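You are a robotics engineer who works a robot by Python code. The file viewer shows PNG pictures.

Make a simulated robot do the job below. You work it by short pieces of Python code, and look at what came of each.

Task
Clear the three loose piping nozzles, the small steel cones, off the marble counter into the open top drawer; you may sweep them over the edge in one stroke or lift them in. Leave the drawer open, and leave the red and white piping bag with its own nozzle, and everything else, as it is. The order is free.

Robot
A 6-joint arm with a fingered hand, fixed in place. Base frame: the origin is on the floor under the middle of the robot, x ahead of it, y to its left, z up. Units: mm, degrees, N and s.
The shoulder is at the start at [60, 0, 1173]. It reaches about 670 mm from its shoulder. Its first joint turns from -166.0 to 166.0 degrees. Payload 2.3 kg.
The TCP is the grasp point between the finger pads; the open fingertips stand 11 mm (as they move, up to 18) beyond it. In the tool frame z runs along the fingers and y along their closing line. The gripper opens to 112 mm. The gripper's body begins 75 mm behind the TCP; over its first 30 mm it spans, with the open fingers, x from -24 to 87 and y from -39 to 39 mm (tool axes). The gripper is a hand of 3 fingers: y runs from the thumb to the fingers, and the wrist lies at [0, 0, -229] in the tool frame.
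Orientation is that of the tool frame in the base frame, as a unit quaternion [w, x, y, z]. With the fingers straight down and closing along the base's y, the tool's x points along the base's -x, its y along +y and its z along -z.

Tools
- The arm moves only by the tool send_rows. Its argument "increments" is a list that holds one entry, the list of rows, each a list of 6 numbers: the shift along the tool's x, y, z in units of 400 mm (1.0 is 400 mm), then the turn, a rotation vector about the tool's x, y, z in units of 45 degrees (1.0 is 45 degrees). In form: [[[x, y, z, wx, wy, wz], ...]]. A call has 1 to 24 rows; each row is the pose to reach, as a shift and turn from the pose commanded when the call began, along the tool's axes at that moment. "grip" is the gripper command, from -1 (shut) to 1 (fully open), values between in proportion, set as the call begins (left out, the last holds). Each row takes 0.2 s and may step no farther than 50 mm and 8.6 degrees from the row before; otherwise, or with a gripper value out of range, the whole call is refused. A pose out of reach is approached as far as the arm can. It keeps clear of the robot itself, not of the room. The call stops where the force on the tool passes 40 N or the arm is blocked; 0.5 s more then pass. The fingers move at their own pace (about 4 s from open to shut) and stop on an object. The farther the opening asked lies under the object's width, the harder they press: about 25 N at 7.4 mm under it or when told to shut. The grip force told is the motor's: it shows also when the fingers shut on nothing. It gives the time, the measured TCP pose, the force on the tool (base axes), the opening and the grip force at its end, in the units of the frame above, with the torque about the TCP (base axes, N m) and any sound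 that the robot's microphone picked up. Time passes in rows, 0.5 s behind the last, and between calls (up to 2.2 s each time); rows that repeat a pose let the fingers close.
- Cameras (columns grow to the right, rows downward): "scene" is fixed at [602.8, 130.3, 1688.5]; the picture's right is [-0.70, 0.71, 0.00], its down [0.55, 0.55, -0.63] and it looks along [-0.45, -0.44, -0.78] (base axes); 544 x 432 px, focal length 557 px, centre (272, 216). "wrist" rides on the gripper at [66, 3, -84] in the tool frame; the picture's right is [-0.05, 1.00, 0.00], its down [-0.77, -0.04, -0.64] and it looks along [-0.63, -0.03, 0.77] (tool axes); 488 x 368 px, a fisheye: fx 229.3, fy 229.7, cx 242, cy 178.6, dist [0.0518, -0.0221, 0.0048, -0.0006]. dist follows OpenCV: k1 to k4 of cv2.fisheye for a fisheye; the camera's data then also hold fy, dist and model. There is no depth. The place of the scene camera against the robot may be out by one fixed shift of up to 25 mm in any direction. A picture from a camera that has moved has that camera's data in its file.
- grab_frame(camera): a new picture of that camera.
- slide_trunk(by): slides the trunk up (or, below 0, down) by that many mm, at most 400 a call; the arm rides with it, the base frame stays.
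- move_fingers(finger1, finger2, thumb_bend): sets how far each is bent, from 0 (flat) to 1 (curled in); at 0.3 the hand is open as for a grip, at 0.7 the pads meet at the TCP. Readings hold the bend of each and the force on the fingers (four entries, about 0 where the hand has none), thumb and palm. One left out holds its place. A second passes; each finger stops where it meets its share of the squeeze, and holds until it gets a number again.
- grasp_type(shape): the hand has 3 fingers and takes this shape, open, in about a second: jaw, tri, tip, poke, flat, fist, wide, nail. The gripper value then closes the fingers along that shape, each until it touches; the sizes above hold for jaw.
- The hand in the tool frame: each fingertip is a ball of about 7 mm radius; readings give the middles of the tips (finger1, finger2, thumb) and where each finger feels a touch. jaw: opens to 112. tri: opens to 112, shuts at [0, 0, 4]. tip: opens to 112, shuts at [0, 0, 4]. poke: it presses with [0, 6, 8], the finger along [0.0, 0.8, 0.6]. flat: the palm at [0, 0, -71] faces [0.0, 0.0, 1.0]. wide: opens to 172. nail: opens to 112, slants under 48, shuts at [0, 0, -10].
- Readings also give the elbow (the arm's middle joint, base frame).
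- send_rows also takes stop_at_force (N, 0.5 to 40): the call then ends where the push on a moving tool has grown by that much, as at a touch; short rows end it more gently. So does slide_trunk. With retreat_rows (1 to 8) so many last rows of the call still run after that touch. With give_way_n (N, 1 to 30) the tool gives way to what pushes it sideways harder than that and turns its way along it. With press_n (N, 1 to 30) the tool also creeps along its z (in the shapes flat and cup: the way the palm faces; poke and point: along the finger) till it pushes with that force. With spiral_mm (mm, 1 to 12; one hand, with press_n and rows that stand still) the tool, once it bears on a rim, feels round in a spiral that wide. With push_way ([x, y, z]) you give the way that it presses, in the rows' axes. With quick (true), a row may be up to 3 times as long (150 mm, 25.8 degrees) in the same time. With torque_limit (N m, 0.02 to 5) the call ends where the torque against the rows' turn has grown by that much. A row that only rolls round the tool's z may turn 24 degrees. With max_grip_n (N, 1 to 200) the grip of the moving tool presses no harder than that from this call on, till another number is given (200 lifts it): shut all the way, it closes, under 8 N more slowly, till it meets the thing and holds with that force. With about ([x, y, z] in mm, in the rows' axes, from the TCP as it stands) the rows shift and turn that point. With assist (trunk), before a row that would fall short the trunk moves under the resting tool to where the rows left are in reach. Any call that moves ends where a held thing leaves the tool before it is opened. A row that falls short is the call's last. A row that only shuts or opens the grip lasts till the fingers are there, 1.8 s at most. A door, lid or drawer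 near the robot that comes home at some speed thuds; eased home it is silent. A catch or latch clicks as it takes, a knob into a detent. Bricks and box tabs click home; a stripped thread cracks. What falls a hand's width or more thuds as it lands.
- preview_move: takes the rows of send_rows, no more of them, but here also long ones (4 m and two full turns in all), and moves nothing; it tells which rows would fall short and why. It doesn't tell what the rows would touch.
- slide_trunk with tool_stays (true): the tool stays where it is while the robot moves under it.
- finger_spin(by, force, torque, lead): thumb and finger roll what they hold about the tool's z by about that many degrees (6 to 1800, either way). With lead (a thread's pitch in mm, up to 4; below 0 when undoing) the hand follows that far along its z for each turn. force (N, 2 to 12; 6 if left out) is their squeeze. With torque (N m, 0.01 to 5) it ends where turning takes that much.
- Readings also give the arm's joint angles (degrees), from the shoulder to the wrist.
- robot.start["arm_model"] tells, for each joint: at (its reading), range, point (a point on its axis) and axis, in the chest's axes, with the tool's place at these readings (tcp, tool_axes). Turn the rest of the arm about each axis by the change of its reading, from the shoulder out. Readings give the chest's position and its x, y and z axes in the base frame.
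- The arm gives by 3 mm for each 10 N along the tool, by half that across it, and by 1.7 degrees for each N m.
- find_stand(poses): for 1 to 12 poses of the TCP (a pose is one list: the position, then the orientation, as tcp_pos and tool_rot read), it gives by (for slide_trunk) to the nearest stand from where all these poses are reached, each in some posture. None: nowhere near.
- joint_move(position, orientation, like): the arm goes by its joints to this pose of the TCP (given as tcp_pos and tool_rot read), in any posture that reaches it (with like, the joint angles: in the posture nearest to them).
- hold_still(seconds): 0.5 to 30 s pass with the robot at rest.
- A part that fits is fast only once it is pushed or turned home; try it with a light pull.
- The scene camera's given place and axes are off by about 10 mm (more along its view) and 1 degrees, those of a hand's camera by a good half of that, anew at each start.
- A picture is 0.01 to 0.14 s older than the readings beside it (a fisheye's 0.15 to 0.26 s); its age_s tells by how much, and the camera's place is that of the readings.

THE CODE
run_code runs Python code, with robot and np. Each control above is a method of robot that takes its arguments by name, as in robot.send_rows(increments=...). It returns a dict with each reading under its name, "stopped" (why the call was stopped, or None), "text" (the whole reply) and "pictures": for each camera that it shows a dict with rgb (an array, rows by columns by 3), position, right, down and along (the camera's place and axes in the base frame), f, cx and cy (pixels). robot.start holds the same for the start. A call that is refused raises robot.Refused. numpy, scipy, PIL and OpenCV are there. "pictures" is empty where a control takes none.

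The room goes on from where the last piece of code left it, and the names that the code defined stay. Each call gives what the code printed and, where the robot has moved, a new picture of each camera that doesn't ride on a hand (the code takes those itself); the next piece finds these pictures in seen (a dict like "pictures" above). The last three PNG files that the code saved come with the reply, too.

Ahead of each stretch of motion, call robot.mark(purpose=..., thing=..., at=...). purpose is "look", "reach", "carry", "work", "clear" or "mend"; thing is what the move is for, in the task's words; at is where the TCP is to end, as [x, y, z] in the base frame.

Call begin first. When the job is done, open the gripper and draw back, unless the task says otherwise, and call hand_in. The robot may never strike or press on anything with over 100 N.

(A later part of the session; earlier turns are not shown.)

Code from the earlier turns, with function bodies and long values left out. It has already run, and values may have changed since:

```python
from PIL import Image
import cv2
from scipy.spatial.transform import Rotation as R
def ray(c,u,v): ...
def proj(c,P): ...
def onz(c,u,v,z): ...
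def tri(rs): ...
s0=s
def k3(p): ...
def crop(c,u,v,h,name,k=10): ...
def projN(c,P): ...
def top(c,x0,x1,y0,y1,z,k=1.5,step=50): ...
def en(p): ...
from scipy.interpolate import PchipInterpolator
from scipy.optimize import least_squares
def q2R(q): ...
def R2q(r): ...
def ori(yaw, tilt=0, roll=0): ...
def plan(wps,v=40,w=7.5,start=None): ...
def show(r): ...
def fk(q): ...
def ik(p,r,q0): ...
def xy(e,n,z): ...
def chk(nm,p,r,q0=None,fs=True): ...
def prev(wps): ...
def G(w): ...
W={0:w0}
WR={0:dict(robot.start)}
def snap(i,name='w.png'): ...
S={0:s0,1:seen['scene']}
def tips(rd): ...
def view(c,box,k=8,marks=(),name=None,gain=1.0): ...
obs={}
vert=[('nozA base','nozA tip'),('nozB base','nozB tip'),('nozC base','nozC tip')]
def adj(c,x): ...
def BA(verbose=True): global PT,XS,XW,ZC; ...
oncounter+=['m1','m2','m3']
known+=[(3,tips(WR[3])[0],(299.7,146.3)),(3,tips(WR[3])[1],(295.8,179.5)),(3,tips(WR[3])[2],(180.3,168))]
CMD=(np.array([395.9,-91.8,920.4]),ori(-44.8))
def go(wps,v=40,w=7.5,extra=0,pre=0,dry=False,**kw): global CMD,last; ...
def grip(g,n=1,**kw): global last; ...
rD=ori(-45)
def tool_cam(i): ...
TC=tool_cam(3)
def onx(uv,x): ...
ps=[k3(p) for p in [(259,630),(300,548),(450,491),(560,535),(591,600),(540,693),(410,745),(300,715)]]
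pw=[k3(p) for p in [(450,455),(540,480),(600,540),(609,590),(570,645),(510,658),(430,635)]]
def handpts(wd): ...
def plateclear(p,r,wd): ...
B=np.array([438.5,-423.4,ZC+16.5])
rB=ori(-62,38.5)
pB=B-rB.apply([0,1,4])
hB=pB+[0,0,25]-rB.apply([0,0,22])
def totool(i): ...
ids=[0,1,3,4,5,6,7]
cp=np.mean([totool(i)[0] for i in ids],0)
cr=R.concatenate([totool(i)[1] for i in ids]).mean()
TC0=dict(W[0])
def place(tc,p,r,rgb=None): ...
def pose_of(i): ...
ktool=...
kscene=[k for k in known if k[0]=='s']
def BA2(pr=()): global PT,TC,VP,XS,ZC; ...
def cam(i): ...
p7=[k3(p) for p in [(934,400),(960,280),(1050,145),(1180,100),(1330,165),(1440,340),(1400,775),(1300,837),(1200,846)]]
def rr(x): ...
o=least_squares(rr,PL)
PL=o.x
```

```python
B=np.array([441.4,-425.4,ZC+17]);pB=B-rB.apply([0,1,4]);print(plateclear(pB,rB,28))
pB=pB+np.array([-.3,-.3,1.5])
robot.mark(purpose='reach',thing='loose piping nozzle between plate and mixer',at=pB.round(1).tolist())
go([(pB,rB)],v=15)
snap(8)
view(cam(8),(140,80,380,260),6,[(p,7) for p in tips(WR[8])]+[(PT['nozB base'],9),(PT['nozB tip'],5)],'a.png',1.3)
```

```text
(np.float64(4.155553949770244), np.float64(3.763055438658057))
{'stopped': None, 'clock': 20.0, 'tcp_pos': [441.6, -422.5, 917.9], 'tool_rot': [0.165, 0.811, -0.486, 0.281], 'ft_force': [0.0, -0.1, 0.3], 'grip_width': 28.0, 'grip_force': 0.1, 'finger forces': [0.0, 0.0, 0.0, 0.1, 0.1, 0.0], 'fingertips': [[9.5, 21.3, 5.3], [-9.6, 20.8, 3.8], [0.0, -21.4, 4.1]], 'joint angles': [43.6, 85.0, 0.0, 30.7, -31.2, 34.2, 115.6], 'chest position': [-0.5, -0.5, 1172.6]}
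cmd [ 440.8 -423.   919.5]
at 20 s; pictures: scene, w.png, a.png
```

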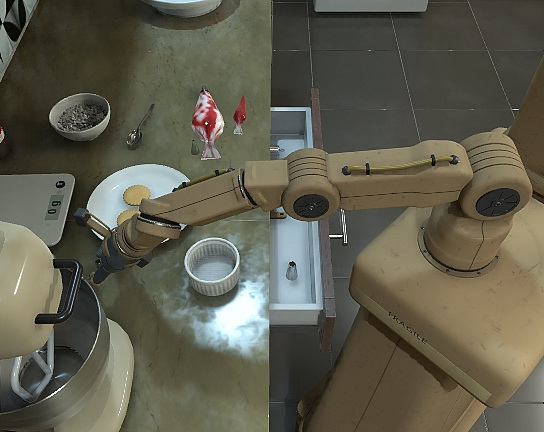

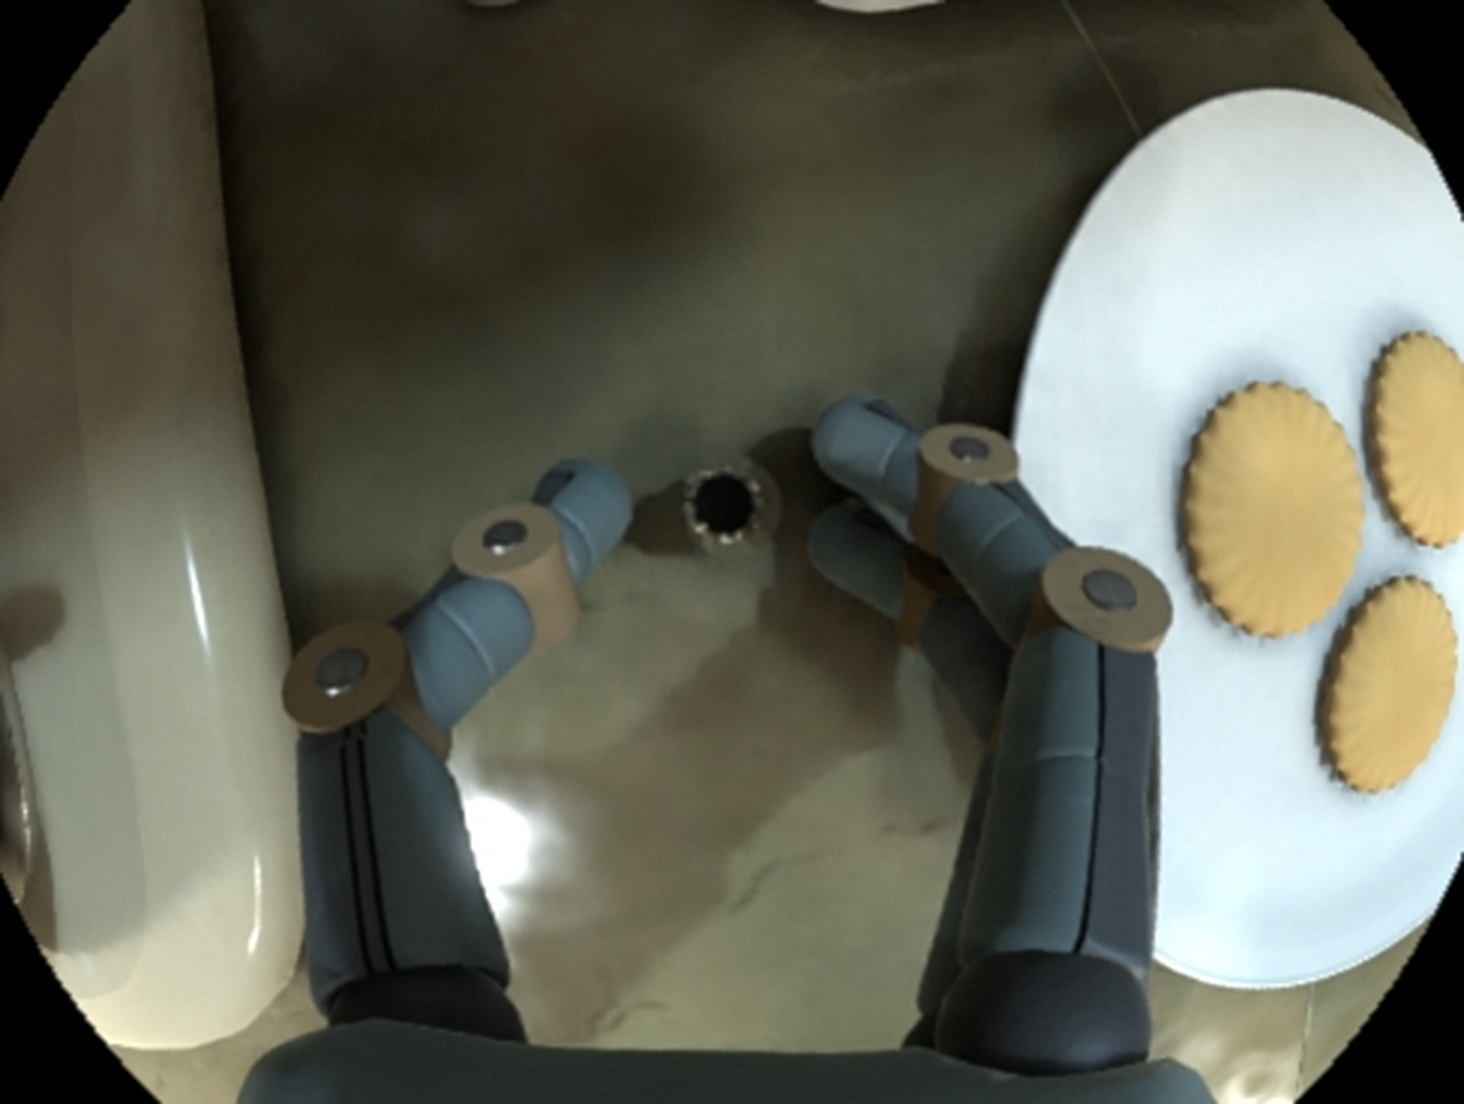

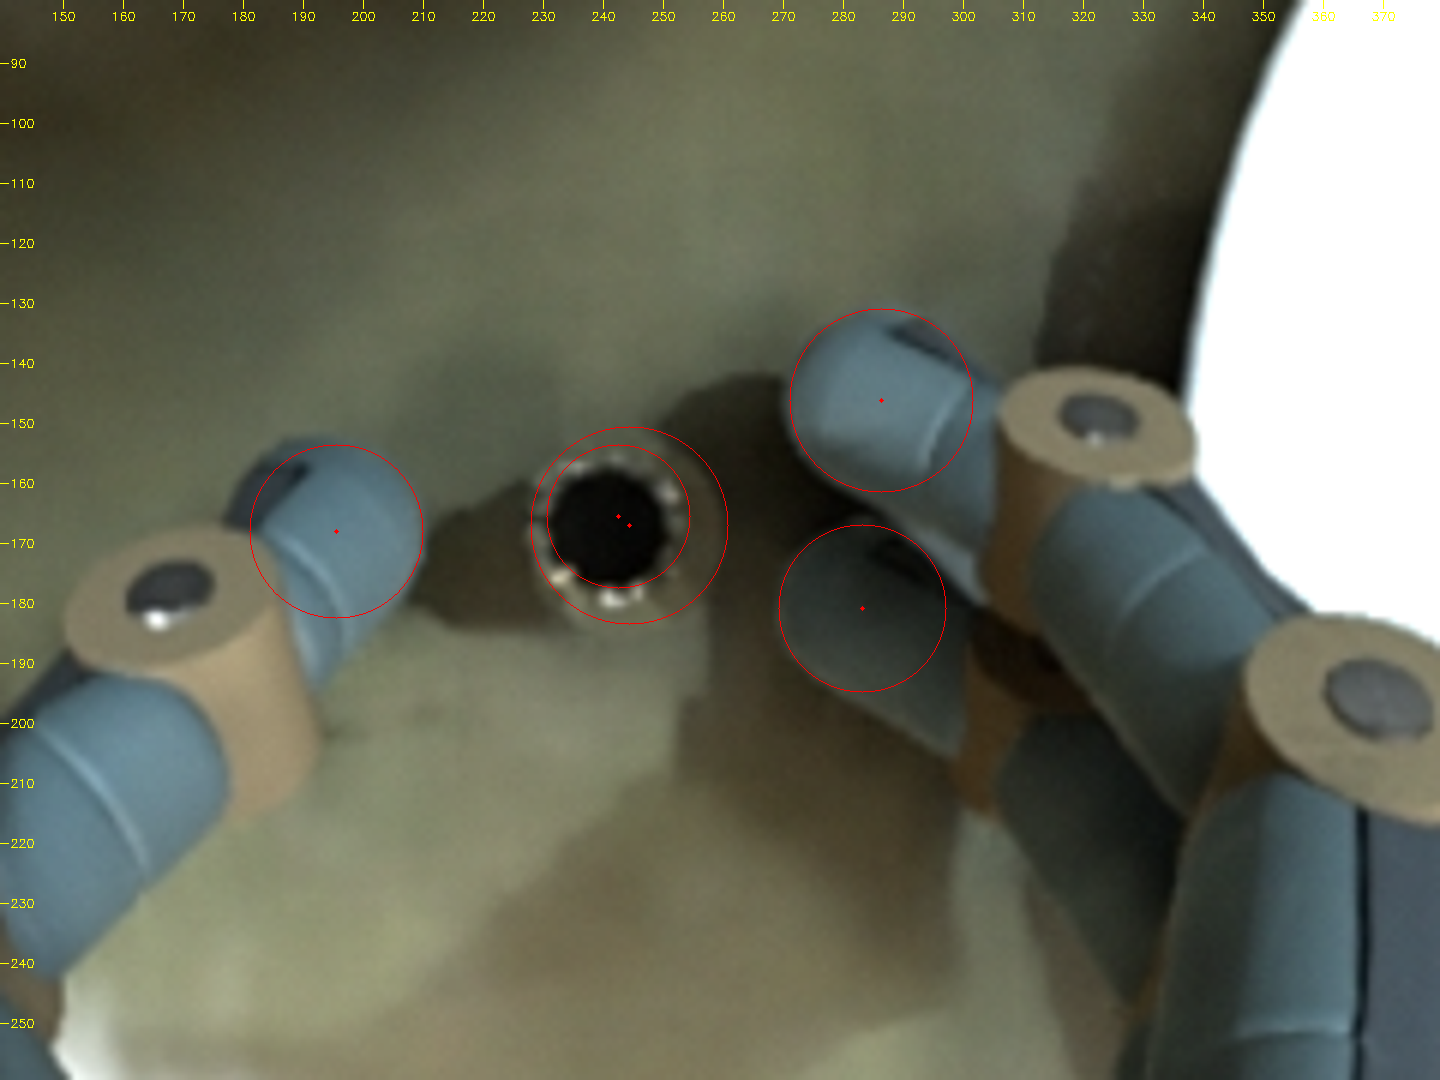

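```python
grip(-1,max_grip_n=6)
snap(9)
```

```text
{'stopped': None, 'clock': 21.7, 'tcp_pos': [441.4, -422.2, 917.9], 'tool_rot': [0.166, 0.811, -0.485, 0.282], 'ft_force': [0.7, 0.2, 2.4], 'grip_width': 5.4, 'grip_force': 5.0, 'finger forces': [1.9, 3.1, 0.0, 0.0, 5.3, 0.0], 'fingertips': [[10.4, 6.4, 5.2], [-10.4, 11.6, 5.9], [0.4, -11.7, 3.6]], 'joint angles': [43.6, 84.8, 0.0, 31.2, -31.3, 33.8, 116.0], 'chest position': [-0.7, -0.2, 1172.6]}
touch: [[6.8, 4.5, 2.9], [-8.1, 6.6, 6.4], [-1.5, -5.5, 3.5]]
at 22 s; pictures: scene, w.png
```

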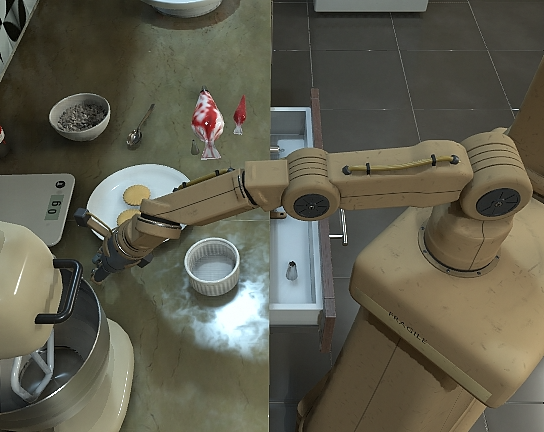

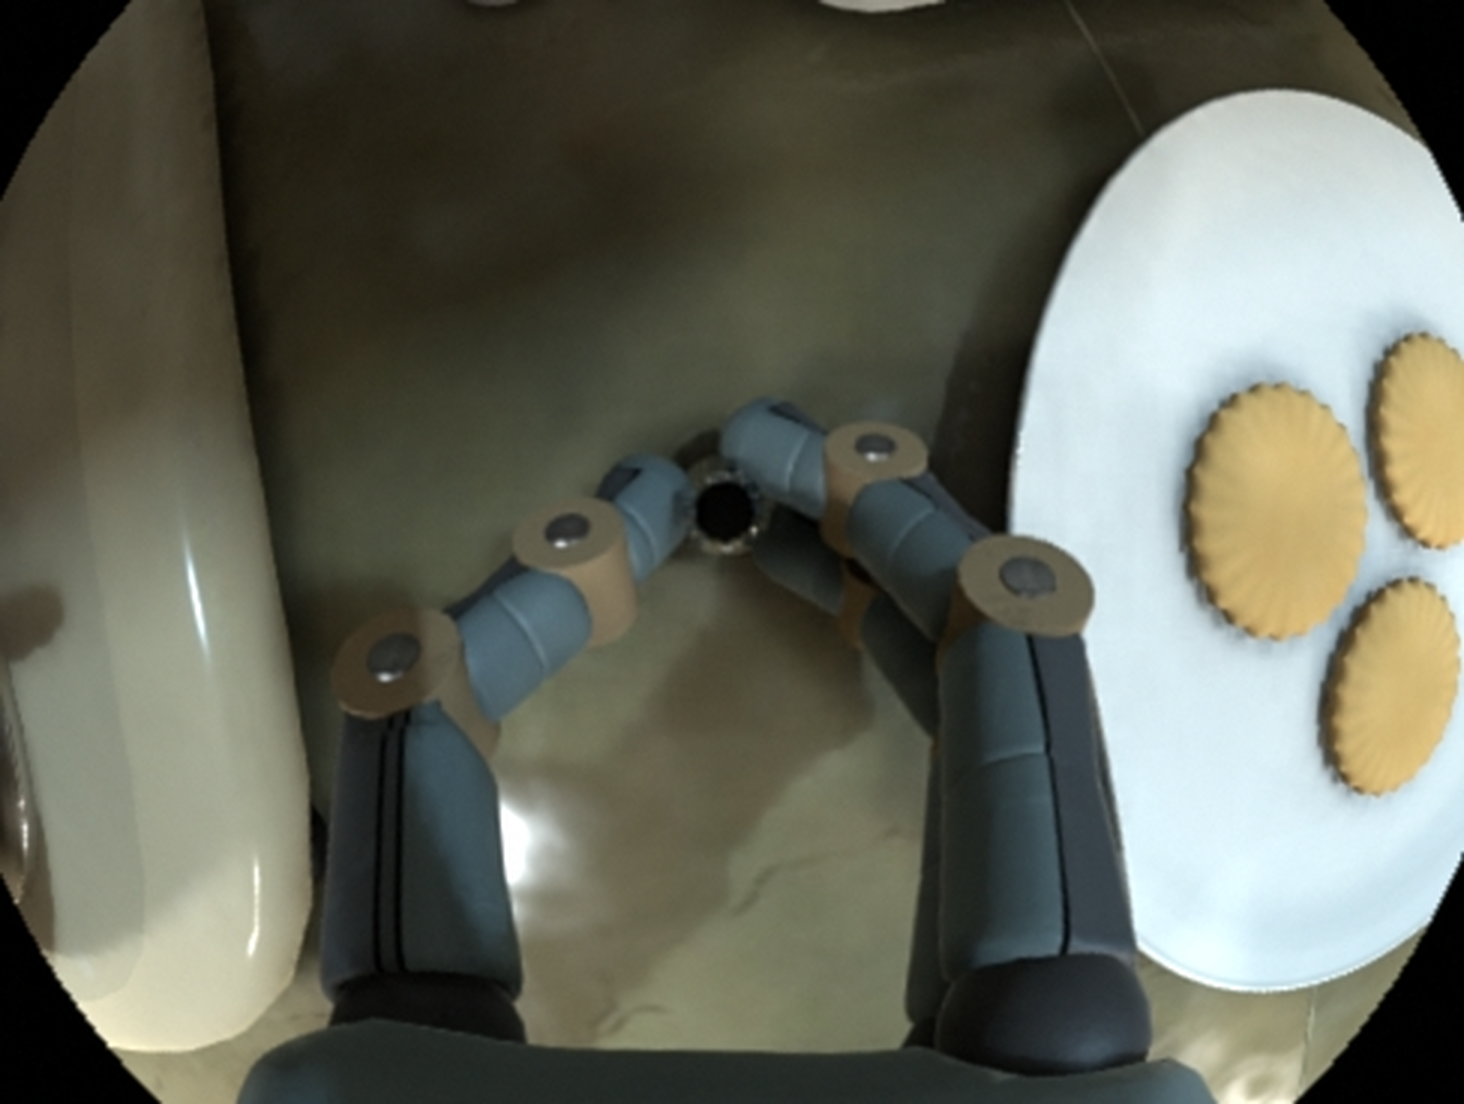

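```python
pD=xy(-118,-287,834)
robot.mark(purpose='carry',thing='second piping nozzle into the open top drawer',at=pD.round(1).tolist())
go([(pB+[-5,10,45],rB)],v=18)
snap(10)
```

```text
{'stopped': None, 'clock': 23.0, 'tcp_pos': [435.3, -412.9, 962.6], 'tool_rot': [0.17, 0.81, -0.487, 0.279], 'ft_force': [0.1, 0.0, -0.2], 'grip_width': 5.8, 'grip_force': 6.1, 'finger forces': [2.3, 4.0, 0.0, 0.0, 5.3, 0.0], 'fingertips': [[9.7, 6.1, 4.1], [-10.4, 11.6, 5.9], [0.4, -10.0, 2.4]], 'joint angles': [42.8, 70.4, 0.0, 49.5, -35.3, 30.3, 122.7], 'chest position': [-0.5, -0.4, 1172.6]}
touch: [[5.0, 4.0, 2.7], [-7.4, 7.6, 6.3], [-1.8, -4.9, 4.1]]
cmd [ 435.8 -413.   964.5]
at 23 s; pictures: scene, w.png
```

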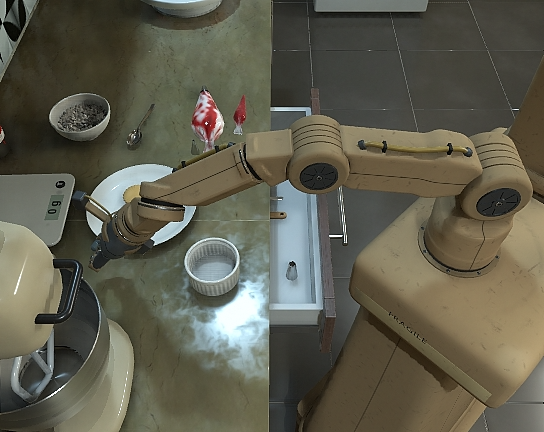

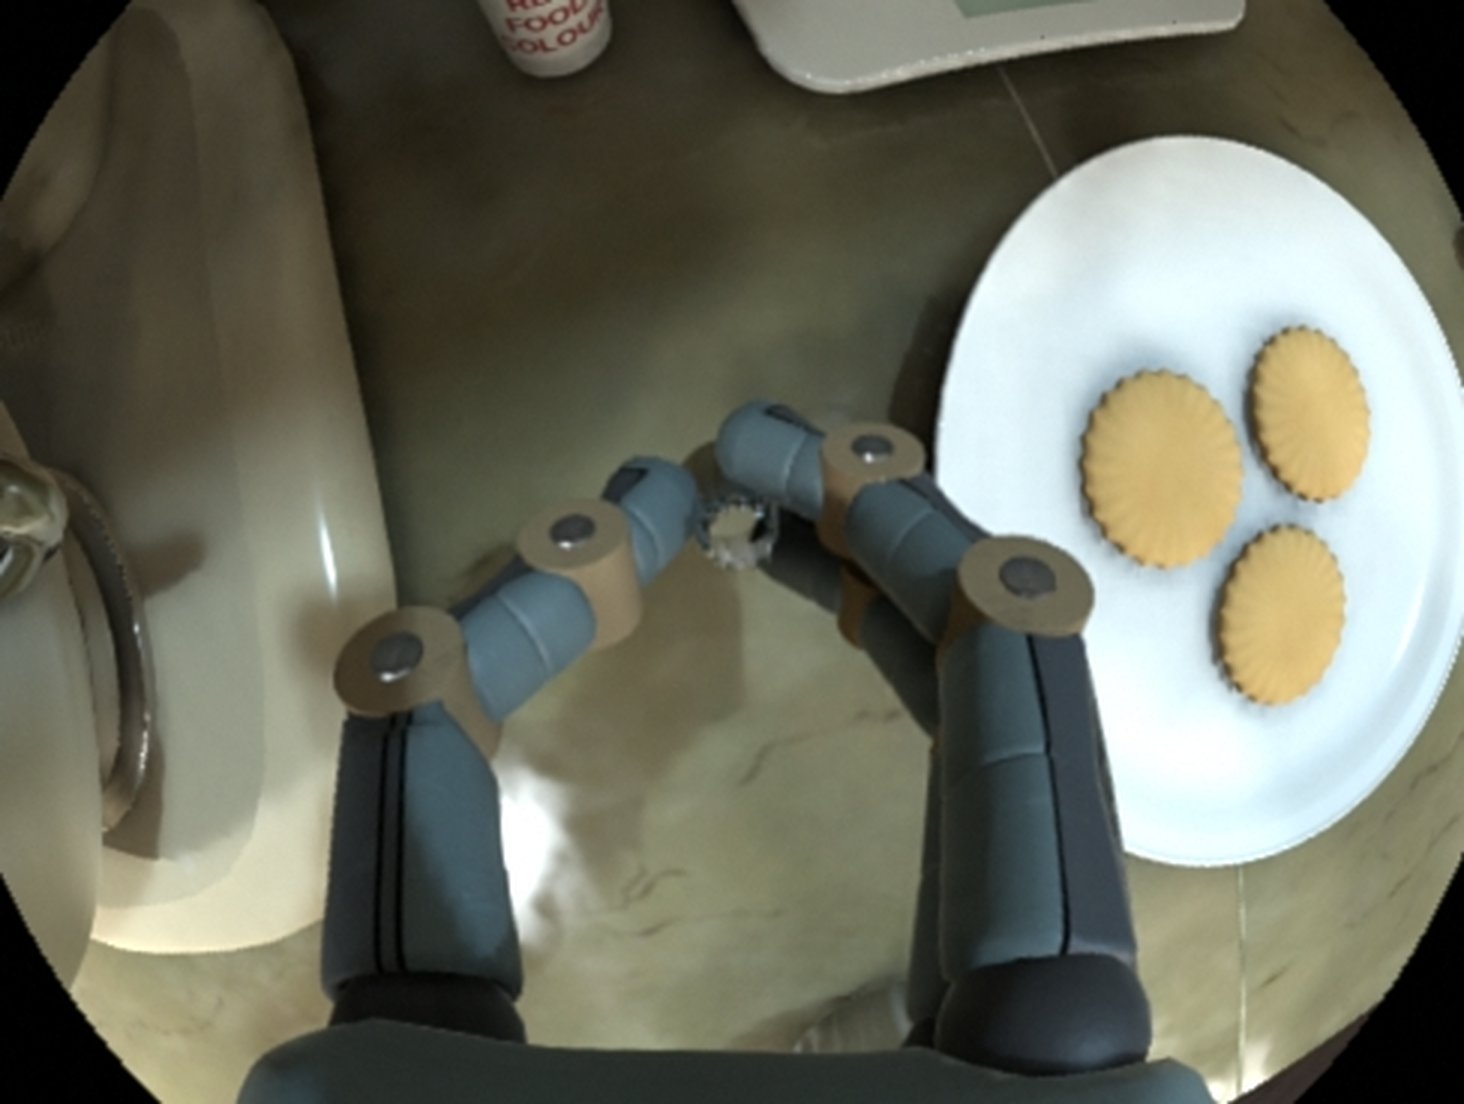

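```python
r=go([(xy(-50,-440,995),ori(-54,17)),(xy(-114,-291,945),rD),(xy(-118,-287,890),rD),(pD,rD)],v=34)
if r and not r['stopped'] and r['finger forces'][4]>2:
    robot.mark(purpose='clear',thing='second piping nozzle, let go in the drawer',at=xy(-118,-287,940).round(1).tolist())
    grip(G(28))
S[3]=robot.grab_frame(camera='scene')['pictures']['scene']
c=cam('s');c['rgb']=S[3]['rgb']
im=Image.new('RGB',(1800,900));im.paste(top(c,40,220,-640,-460,ZC,5,20),(0,0));im.paste(top(cam(0),40,220,-640,-460,ZC,5,20),(900,0));im.save('t.png')
view(S[3],(260,200,330,320),8,name='a.png')
```

```text
{'stopped': None, 'clock': 26.4, 'tcp_pos': [116.9, -285.5, 834.0], 'tool_rot': [-0.003, 0.924, -0.383, -0.003], 'ft_force': [-0.2, -0.7, 0.1], 'grip_width': 6.1, 'grip_force': 5.7, 'finger forces': [2.0, 4.3, 0.1, 0.0, 5.2, 0.0], 'fingertips': [[10.4, 7.0, 3.8], [-10.4, 11.6, 5.9], [0.4, -10.0, 2.4]], 'joint angles': [78.1, 60.4, 0.0, 105.8, -4.8, 16.5, 53.3], 'chest position': [-1.9, -0.5, 1172.8]}
touch: [[5.0, 5.2, 2.8], [-6.7, 6.6, 5.8], [-0.9, -4.9, 4.3]]
cmd [ 119.5 -286.4  834. ]
{'stopped': None, 'clock': 27.8, 'tcp_pos': [118.0, -284.2, 833.1], 'tool_rot': [-0.002, 0.924, -0.383, -0.004], 'ft_force': [0.2, -0.2, 0.1], 'grip_width': 27.1, 'grip_force': 0.0, 'finger forces': [0.1, 0.1, 0.1, 0.1, 0.0, 0.0], 'fingertips': [[9.5, 19.1, 3.3], [-9.8, 21.3, 5.4], [0.2, -21.2, 3.2]], 'joint angles': [78.1, 60.2, 0.0, 106.2, -4.7, 16.1, 53.4], 'chest position': [-1.9, -0.4, 1172.8]}
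at 28 s; pictures: scene, t.png, a.png
```

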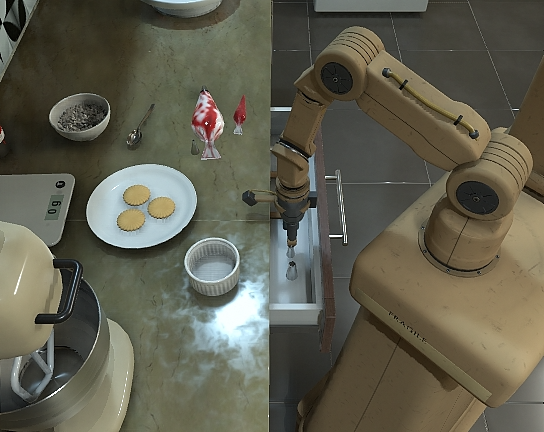

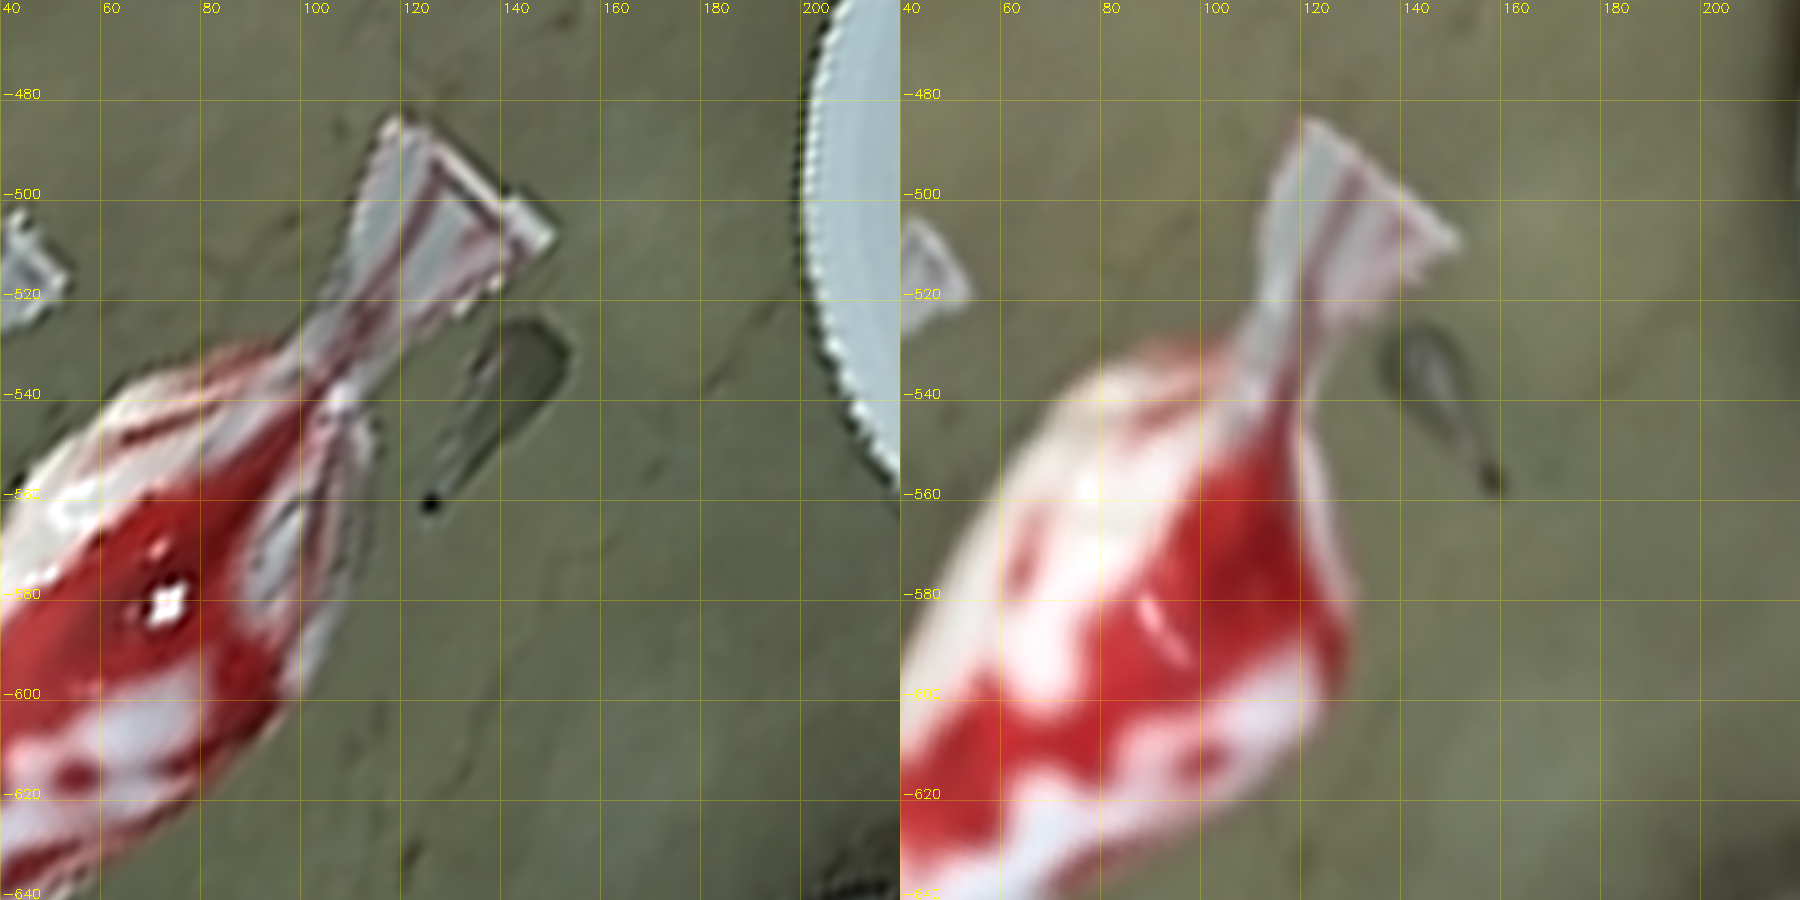

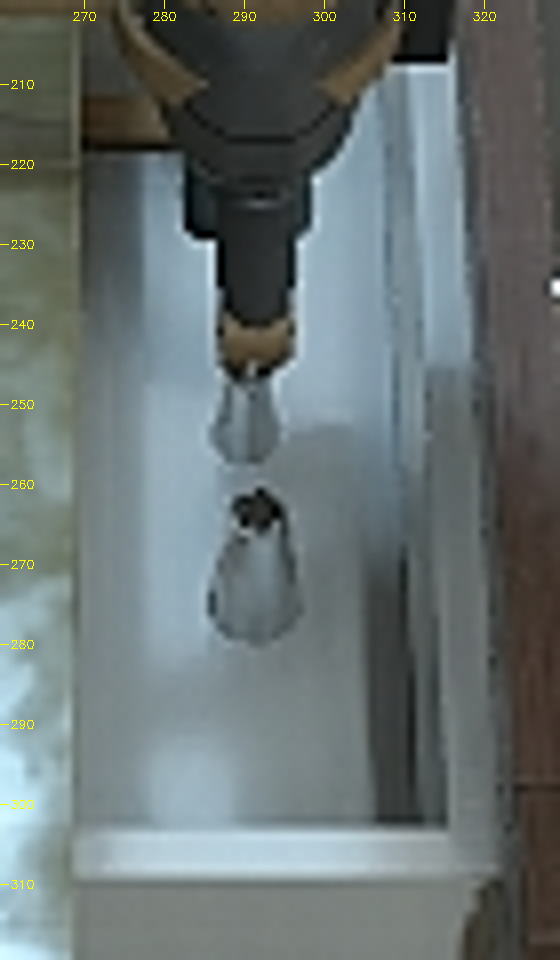

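```python
ax=np.array([.615,.789,0]);lat=np.array([.789,-.615,0]);neck=np.array([111.5,-525.5,ZC])
prof=np.array([[-110,23,17,17],[-80,30,21,21],[-58,32,22,22],[-38,28,20,20],[-22,19,15,17],[-9,9,9,14],[0,6.5,6.5,12],[12,10,6,9],[25,15.5,4.5,6],[38,19.5,2,2.5]])
def bagpts():
    f=PchipInterpolator(prof[:,0],prof[:,1:]);P=[];th=np.linspace(0,2*np.pi,90)
    for s_ in np.arange(-110,38.1,1.5):
        a,b,c_=f(s_);P.append(neck+ax*s_+np.outer(a*np.cos(th),lat)+np.outer(c_+b*np.sin(th),[0,0,1]))
    return np.vstack(P)
BP=bagpts()
def outline(c,box,k):
    im=np.array(view(c,box,k));u,v=projN(c,BP);m=np.zeros(im.shape[:2],'u1')
    for a,b in zip(u,v): cv2.circle(m,(int((a-box[0]+.5)*k),int((b-box[1]+.5)*k)),1,255,-1)
    m=cv2.morphologyEx(m,cv2.MORPH_CLOSE,np.ones((21,21)))
    cv2.drawContours(im,cv2.findContours(m,cv2.RETR_EXTERNAL,cv2.CHAIN_APPROX_NONE)[0],-1,(0,255,255),1);return Image.fromarray(im)
im=Image.new('RGB',(1700,900));im.paste(outline(cam('s'),(175,85,245,170),10),(0,0));im.paste(outline(cam(0),(50,60,150,140),10),(700,0));im.save('a.png')
from scipy.spatial import cKDTree
KT=cKDTree(BP)
A=np.array([144,-533.7,ZC+15])
def ori2(az,tilt,roll): return ori(az,tilt,roll)
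out=[];HP=handpts(24)[::2]
for az in range(-130,-39,10):
  for t in (28,31,34,38):
    for roll in range(-180,180,10):
        r=ori(az,t,roll);p=A-r.apply([0,0,4]);wr=p+r.apply([0,0,-229]);d=np.linalg.norm(wr-[60,0,1173])
        sl=np.degrees(np.arcsin(r.apply([0,1,0])[2]))
        if d>438 or abs(sl)>17: continue
        P=r.apply(HP)+p
        out.append((KT.query(P)[0].min(),az,t,roll,sl,d,P[:,2].min()-ZC))
out=np.array(out);o=out[np.argsort(-out[:,0])]
print(o[np.abs(o[:,3])<90][:12]);print(o[np.abs(o[:,3])>=90][:10]);print(o[np.abs(o[:,4])<6][:10])
```

```text
[[   1.1  -70.    34.   -30.    16.2  418.5    4.2]
 [   0.9  -70.    31.   -30.    14.9  427.4    4.6]
 [   0.7  -70.    28.   -30.    13.6  436.8    4.8]
 [   0.6  -60.    34.   -30.    16.2  426.6    4.2]
 [   0.6  -90.    28.   -30.    13.6  436.     4.8]
 [   0.6  -60.    31.   -30.    14.9  434.7    4.6]
 [   0.6  -80.    28.   -30.    13.6  434.3    4.8]
 [   0.6  -90.    31.   -30.    14.9  426.4    4.6]
 [   0.5  -90.    34.   -30.    16.2  417.5    4.2]
 [   0.4  -50.    38.   -20.    12.2  430.7    5.3]
 [   0.4 -110.    34.   -30.    16.2  436.1    4.2]
 [   0.4  -60.    31.   -20.    10.1  434.7    5.9]]
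[[   6.6 -100.    34.   150.   -16.2  424.5   -2.5]
 [   6.5 -100.    31.   150.   -14.9  432.8   -1.7]
 [   5.7  -90.    38.   160.   -12.2  406.4   -2.2]
 [   5.7  -90.    34.   160.   -11.   417.5   -1.4]
 [   5.7  -90.    31.   160.   -10.1  426.4   -0.7]
 [   5.7  -90.    28.   160.    -9.2  436.     0.1]
 [   5.5 -110.    34.   150.   -16.2  436.1   -2.5]
 [   5.   -80.    34.   160.   -11.   415.4   -1.4]
 [   5.   -80.    31.   160.   -10.1  424.6   -0.7]
 [   4.8  -80.    28.   160.    -9.2  434.3    0.1]]
[[   4.1  -80.    28.   170.    -4.7  434.3    1.3]
 [   3.7  -90.    28.   170.    -4.7  436.     1.3]
 [   3.7  -80.    31.   170.    -5.1  424.6    0.7]
 [   3.6  -90.    31.   170.    -5.1  426.4    0.7]
 [   3.6  -90.    34.   170.    -5.6  417.5    0.1]
 [   3.2  -80.    34.   170.    -5.6  415.4    0.1]
 [   3.   -70.    28.   170.    -4.7  436.8    1.3]
 [   2.9  -80.    28.  -180.     0.   434.3    2.8]
 [   2.6  -70.    31.   170.    -5.1  427.4    0.7]
 [   2.3  -80.    31.  -180.     0.   424.6    2.3]]
at 28 s; pictures: a.png
```

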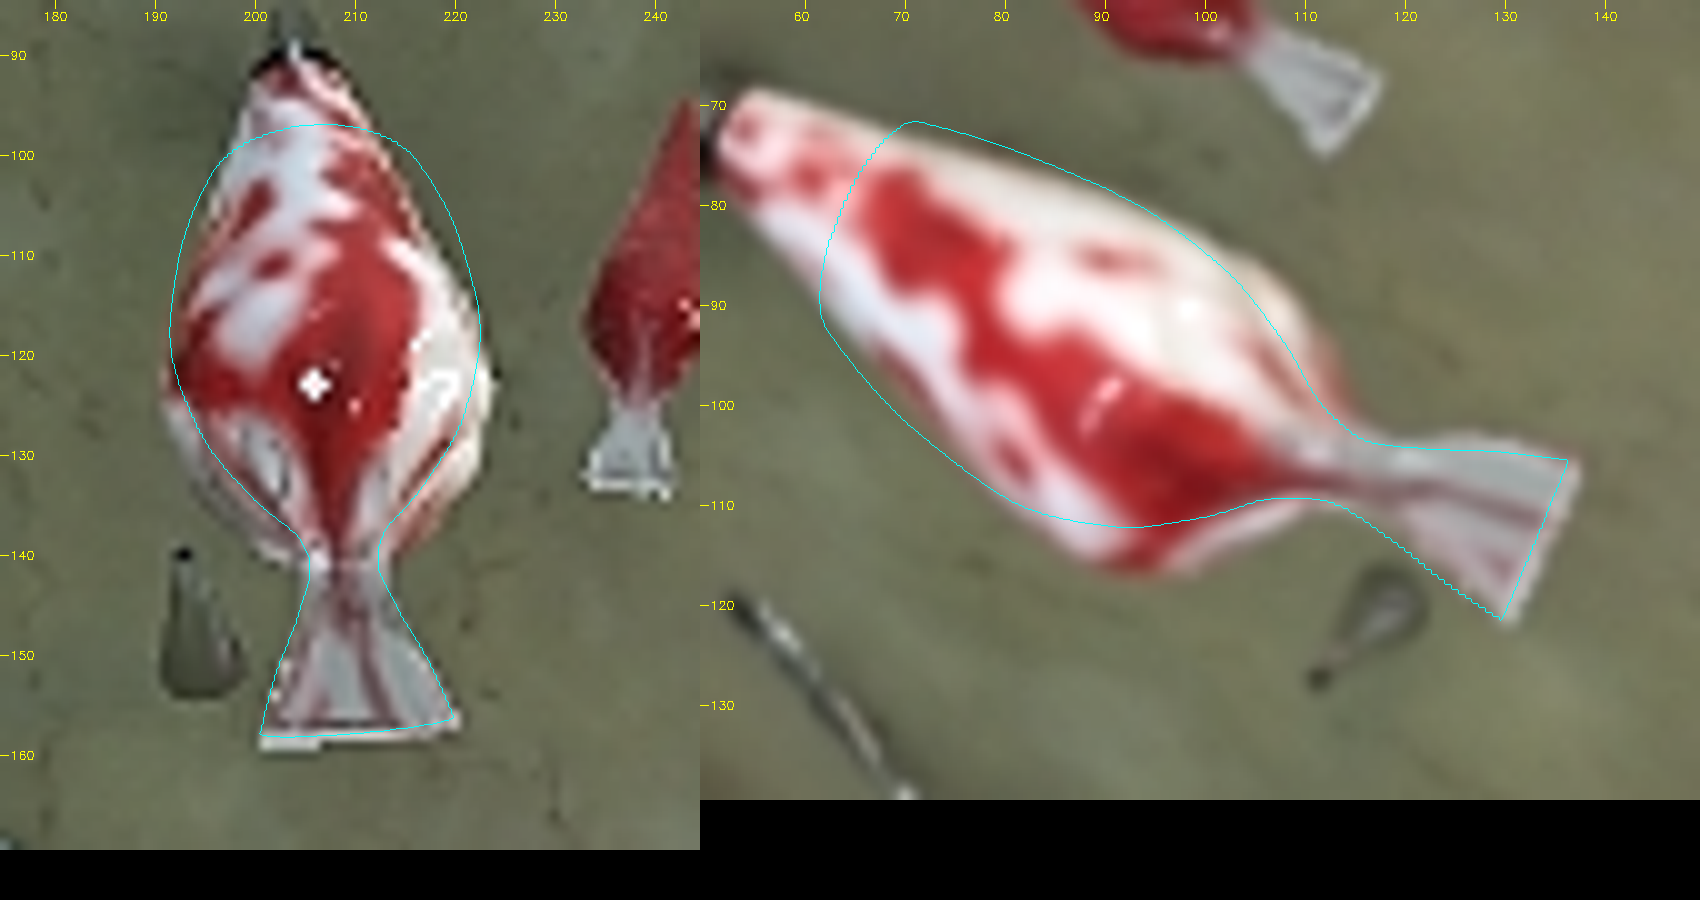

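```python
prof=np.array([[-110,17,14,14],[-80,26,20,20],[-58,31,23,23],[-44,32.5,23.5,23.5],[-32,30,22,22],[-20,23,17,18],[-10,12,10,14],[0,6.5,6.5,12],[12,10,6,9],[25,16.5,4.5,6],[40,20,2,2.5]])
BP=bagpts();KT=cKDTree(BP)
im=Image.new('RGB',(1700,900));im.paste(outline(cam('s'),(175,85,245,170),10),(0,0));im.paste(outline(cam(0),(50,60,150,140),10),(700,0));im.save('a.png')
HP=handpts(24);A=np.array([144,-533.7,ZC+16]);out=[]
for az in (-100,-94,-88,-81,-74):
  for t in (28,30):
    for roll in (165,170,175,180,185):
        r=ori(az,t,roll);p=A-r.apply([0,-1.5,4]);wr=p+r.apply([0,0,-229]);d=np.linalg.norm(wr-[60,0,1173])
        P=r.apply(HP)+p
        out.append((KT.query(P)[0].min(),az,t,roll,np.degrees(np.arcsin(r.apply([0,1,0])[2])),d,P[:,2].min()-ZC,plateclear(p,r,24)[0]))
out=np.array(out);print(out[np.argsort(-out[:,0])][:40])
```

```text
[[   5.8  -81.    30.   165.    -7.4  427.3    0.9   35.2]
 [   5.8  -81.    28.   165.    -7.   433.9    1.4   35.4]
 [   5.4  -88.    30.   165.    -7.4  428.6    0.9   31.2]
 [   5.4  -88.    28.   165.    -7.   435.1    1.4   31.9]
 [   5.1  -81.    30.   170.    -5.   427.4    1.7   34.6]
 [   5.1  -81.    28.   170.    -4.7  434.     2.2   35.2]
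 [   5.   -94.    30.   165.    -7.4  431.5    0.9   27.1]
 [   5.   -94.    28.   165.    -7.   437.7    1.4   28. ]
 [   4.9  -88.    30.   170.    -5.   428.7    1.7   29.8]
 [   4.9  -88.    28.   170.    -4.7  435.2    2.2   30.5]
 [   4.8  -74.    30.   165.    -7.4  428.2    0.9   35.1]
 [   4.8  -74.    28.   170.    -4.7  434.8    2.2   36.6]
 [   4.7  -74.    28.   165.    -7.   434.7    1.4   35.1]
 [   4.7 -100.    30.   165.    -7.4  435.8    0.9   23.8]
 [   4.7 -100.    28.   165.    -7.   441.8    1.4   24.9]
 [   4.6  -94.    30.   170.    -5.   431.6    1.7   26.3]
 [   4.6  -94.    28.   170.    -4.7  437.8    2.2   27.2]
 [   4.5  -81.    28.   175.    -2.3  434.1    2.9   33.8]
 [   4.5  -81.    30.   175.    -2.5  427.5    2.6   33.2]
 [   4.5  -74.    30.   170.    -5.   428.3    1.7   36.5]
 [   4.3  -88.    28.   175.    -2.3  435.3    2.9   29.8]
 [   4.3  -88.    30.   175.    -2.5  428.8    2.6   29. ]
 [   4.2  -74.    28.   175.    -2.3  434.9    2.9   37.3]
 [   3.9  -81.    28.   180.     0.   434.2    3.8   33. ]
 [   3.9  -74.    30.   175.    -2.5  428.4    2.6   37.3]
 [   3.8  -81.    30.   180.     0.   427.6    3.4   32.4]
 [   3.6  -74.    28.   180.    -0.   435.     3.8   36.9]
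 [   3.5  -94.    28.   175.    -2.3  437.9    2.9   27.1]
 [   3.5 -100.    30.   170.    -5.   435.9    1.7   23.6]
 [   3.5 -100.    28.   170.    -4.7  441.9    2.2   24.7]
 [   3.4  -94.    30.   175.    -2.5  431.7    2.6   26.1]
 [   3.2  -88.    28.   180.     0.   435.4    3.8   29.7]
 [   3.1  -74.    30.   180.     0.   428.5    3.4   36.8]
 [   3.1  -81.    28.   185.     2.3  434.3    4.6   32.9]
 [   3.1  -88.    30.   180.    -0.   428.9    3.4   28.8]
 [   3.   -81.    30.   185.     2.5  427.7    4.3   32.2]
 [   3.   -74.    28.   185.     2.3  435.1    4.6   35.9]
 [   2.5  -74.    30.   185.     2.5  428.6    4.3   35.9]
 [   2.3  -94.    28.   180.    -0.   438.     3.8   27.6]
 [   2.3 -100.    28.   175.    -2.3  442.     2.9   25.2]]
at 28 s; pictures: a.png
```

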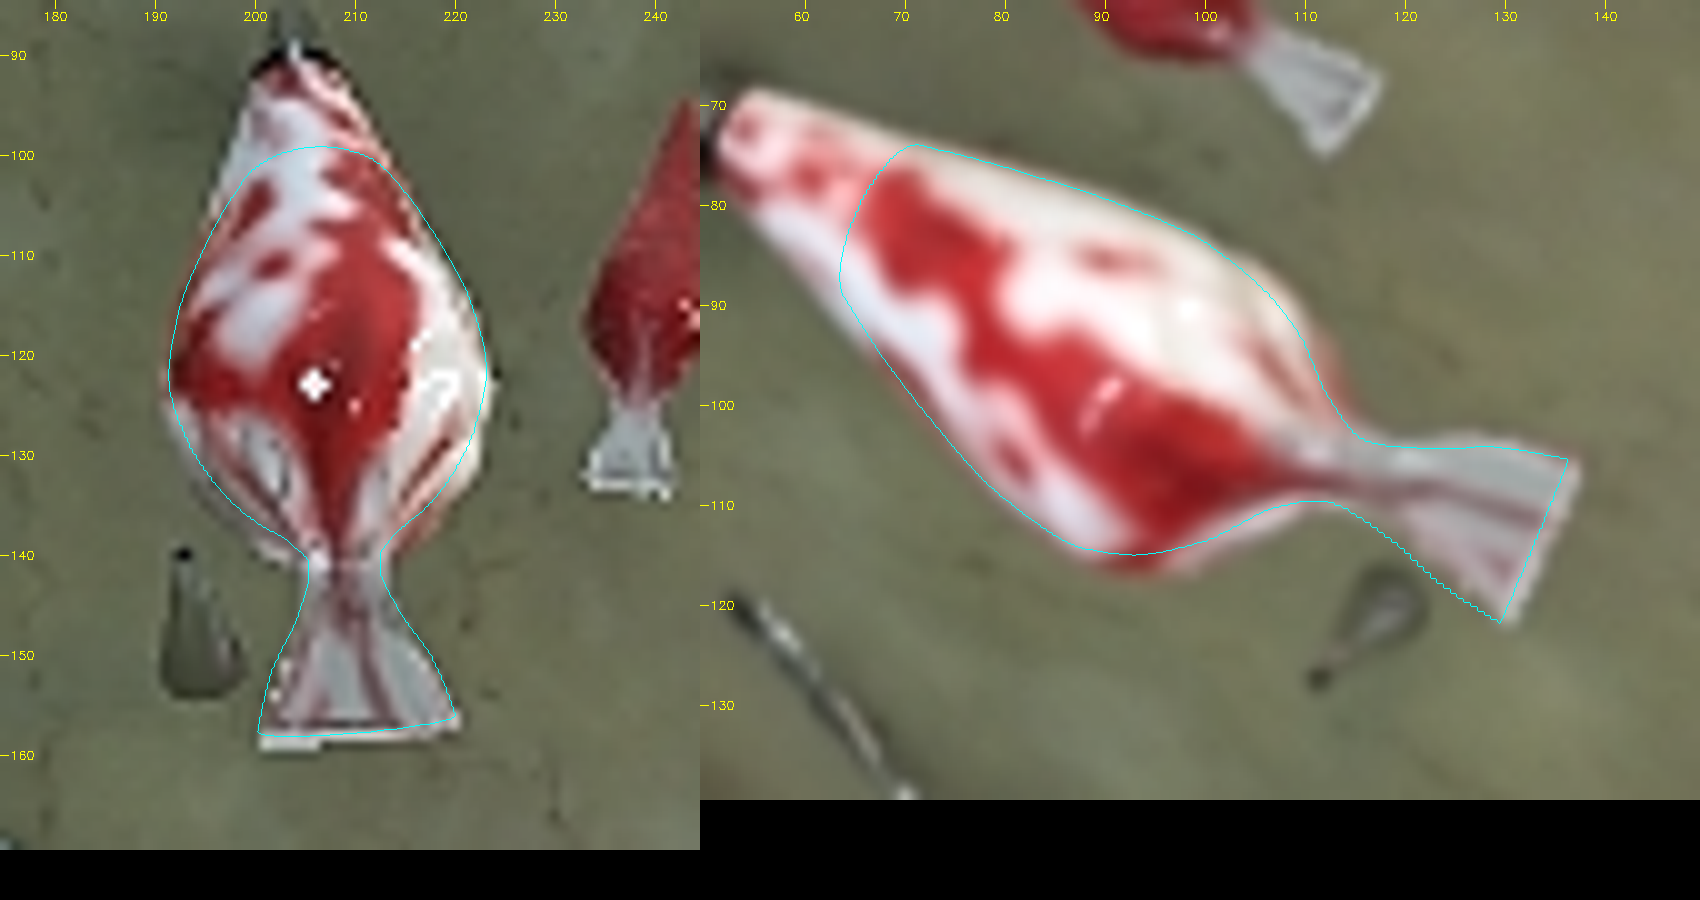

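```python
rA=ori(-81,28.5,177);pA=A-rA.apply([0,-1,4]);hA=pA+[0,0,28]-rA.apply([0,0,12])
robot.mark(purpose='reach',thing='loose piping nozzle beside the piping bag',at=pA.round(1).tolist())
go([(xy(-118,-287,890),rD),(xy(-118,-287,928),rD),((128,-400,1000),ori(-81,14,-110)),(hA,rA)],v=38,w=8.2,grip=G(24))
snap(11)
view(cam(11),(140,60,340,230),7,[(p,7) for p in tips(WR[11])]+[(PT['nozA base'],9),(PT['nozA tip'],2)],'a.png',1.2)
```

```text
{'stopped': None, 'clock': 32.7, 'tcp_pos': [143.6, -527.2, 953.3], 'tool_rot': [0.18, 0.611, 0.754, -0.163], 'ft_force': [0.7, -1.0, -0.4], 'grip_width': 22.8, 'grip_force': 0.1, 'finger forces': [0.0, 0.1, 0.0, 0.1, 0.1, 0.0], 'fingertips': [[9.7, 17.6, 4.6], [-10.6, 18.0, 4.8], [-0.2, -20.1, 4.5]], 'joint angles': [80.8, 68.9, 0.0, 48.7, -10.6, 39.9, -102.8], 'chest position': [-1.9, -0.8, 1172.8]}
cmd [ 143.8 -526.   956. ]
at 33 s; pictures: scene, w.png, a.png
```

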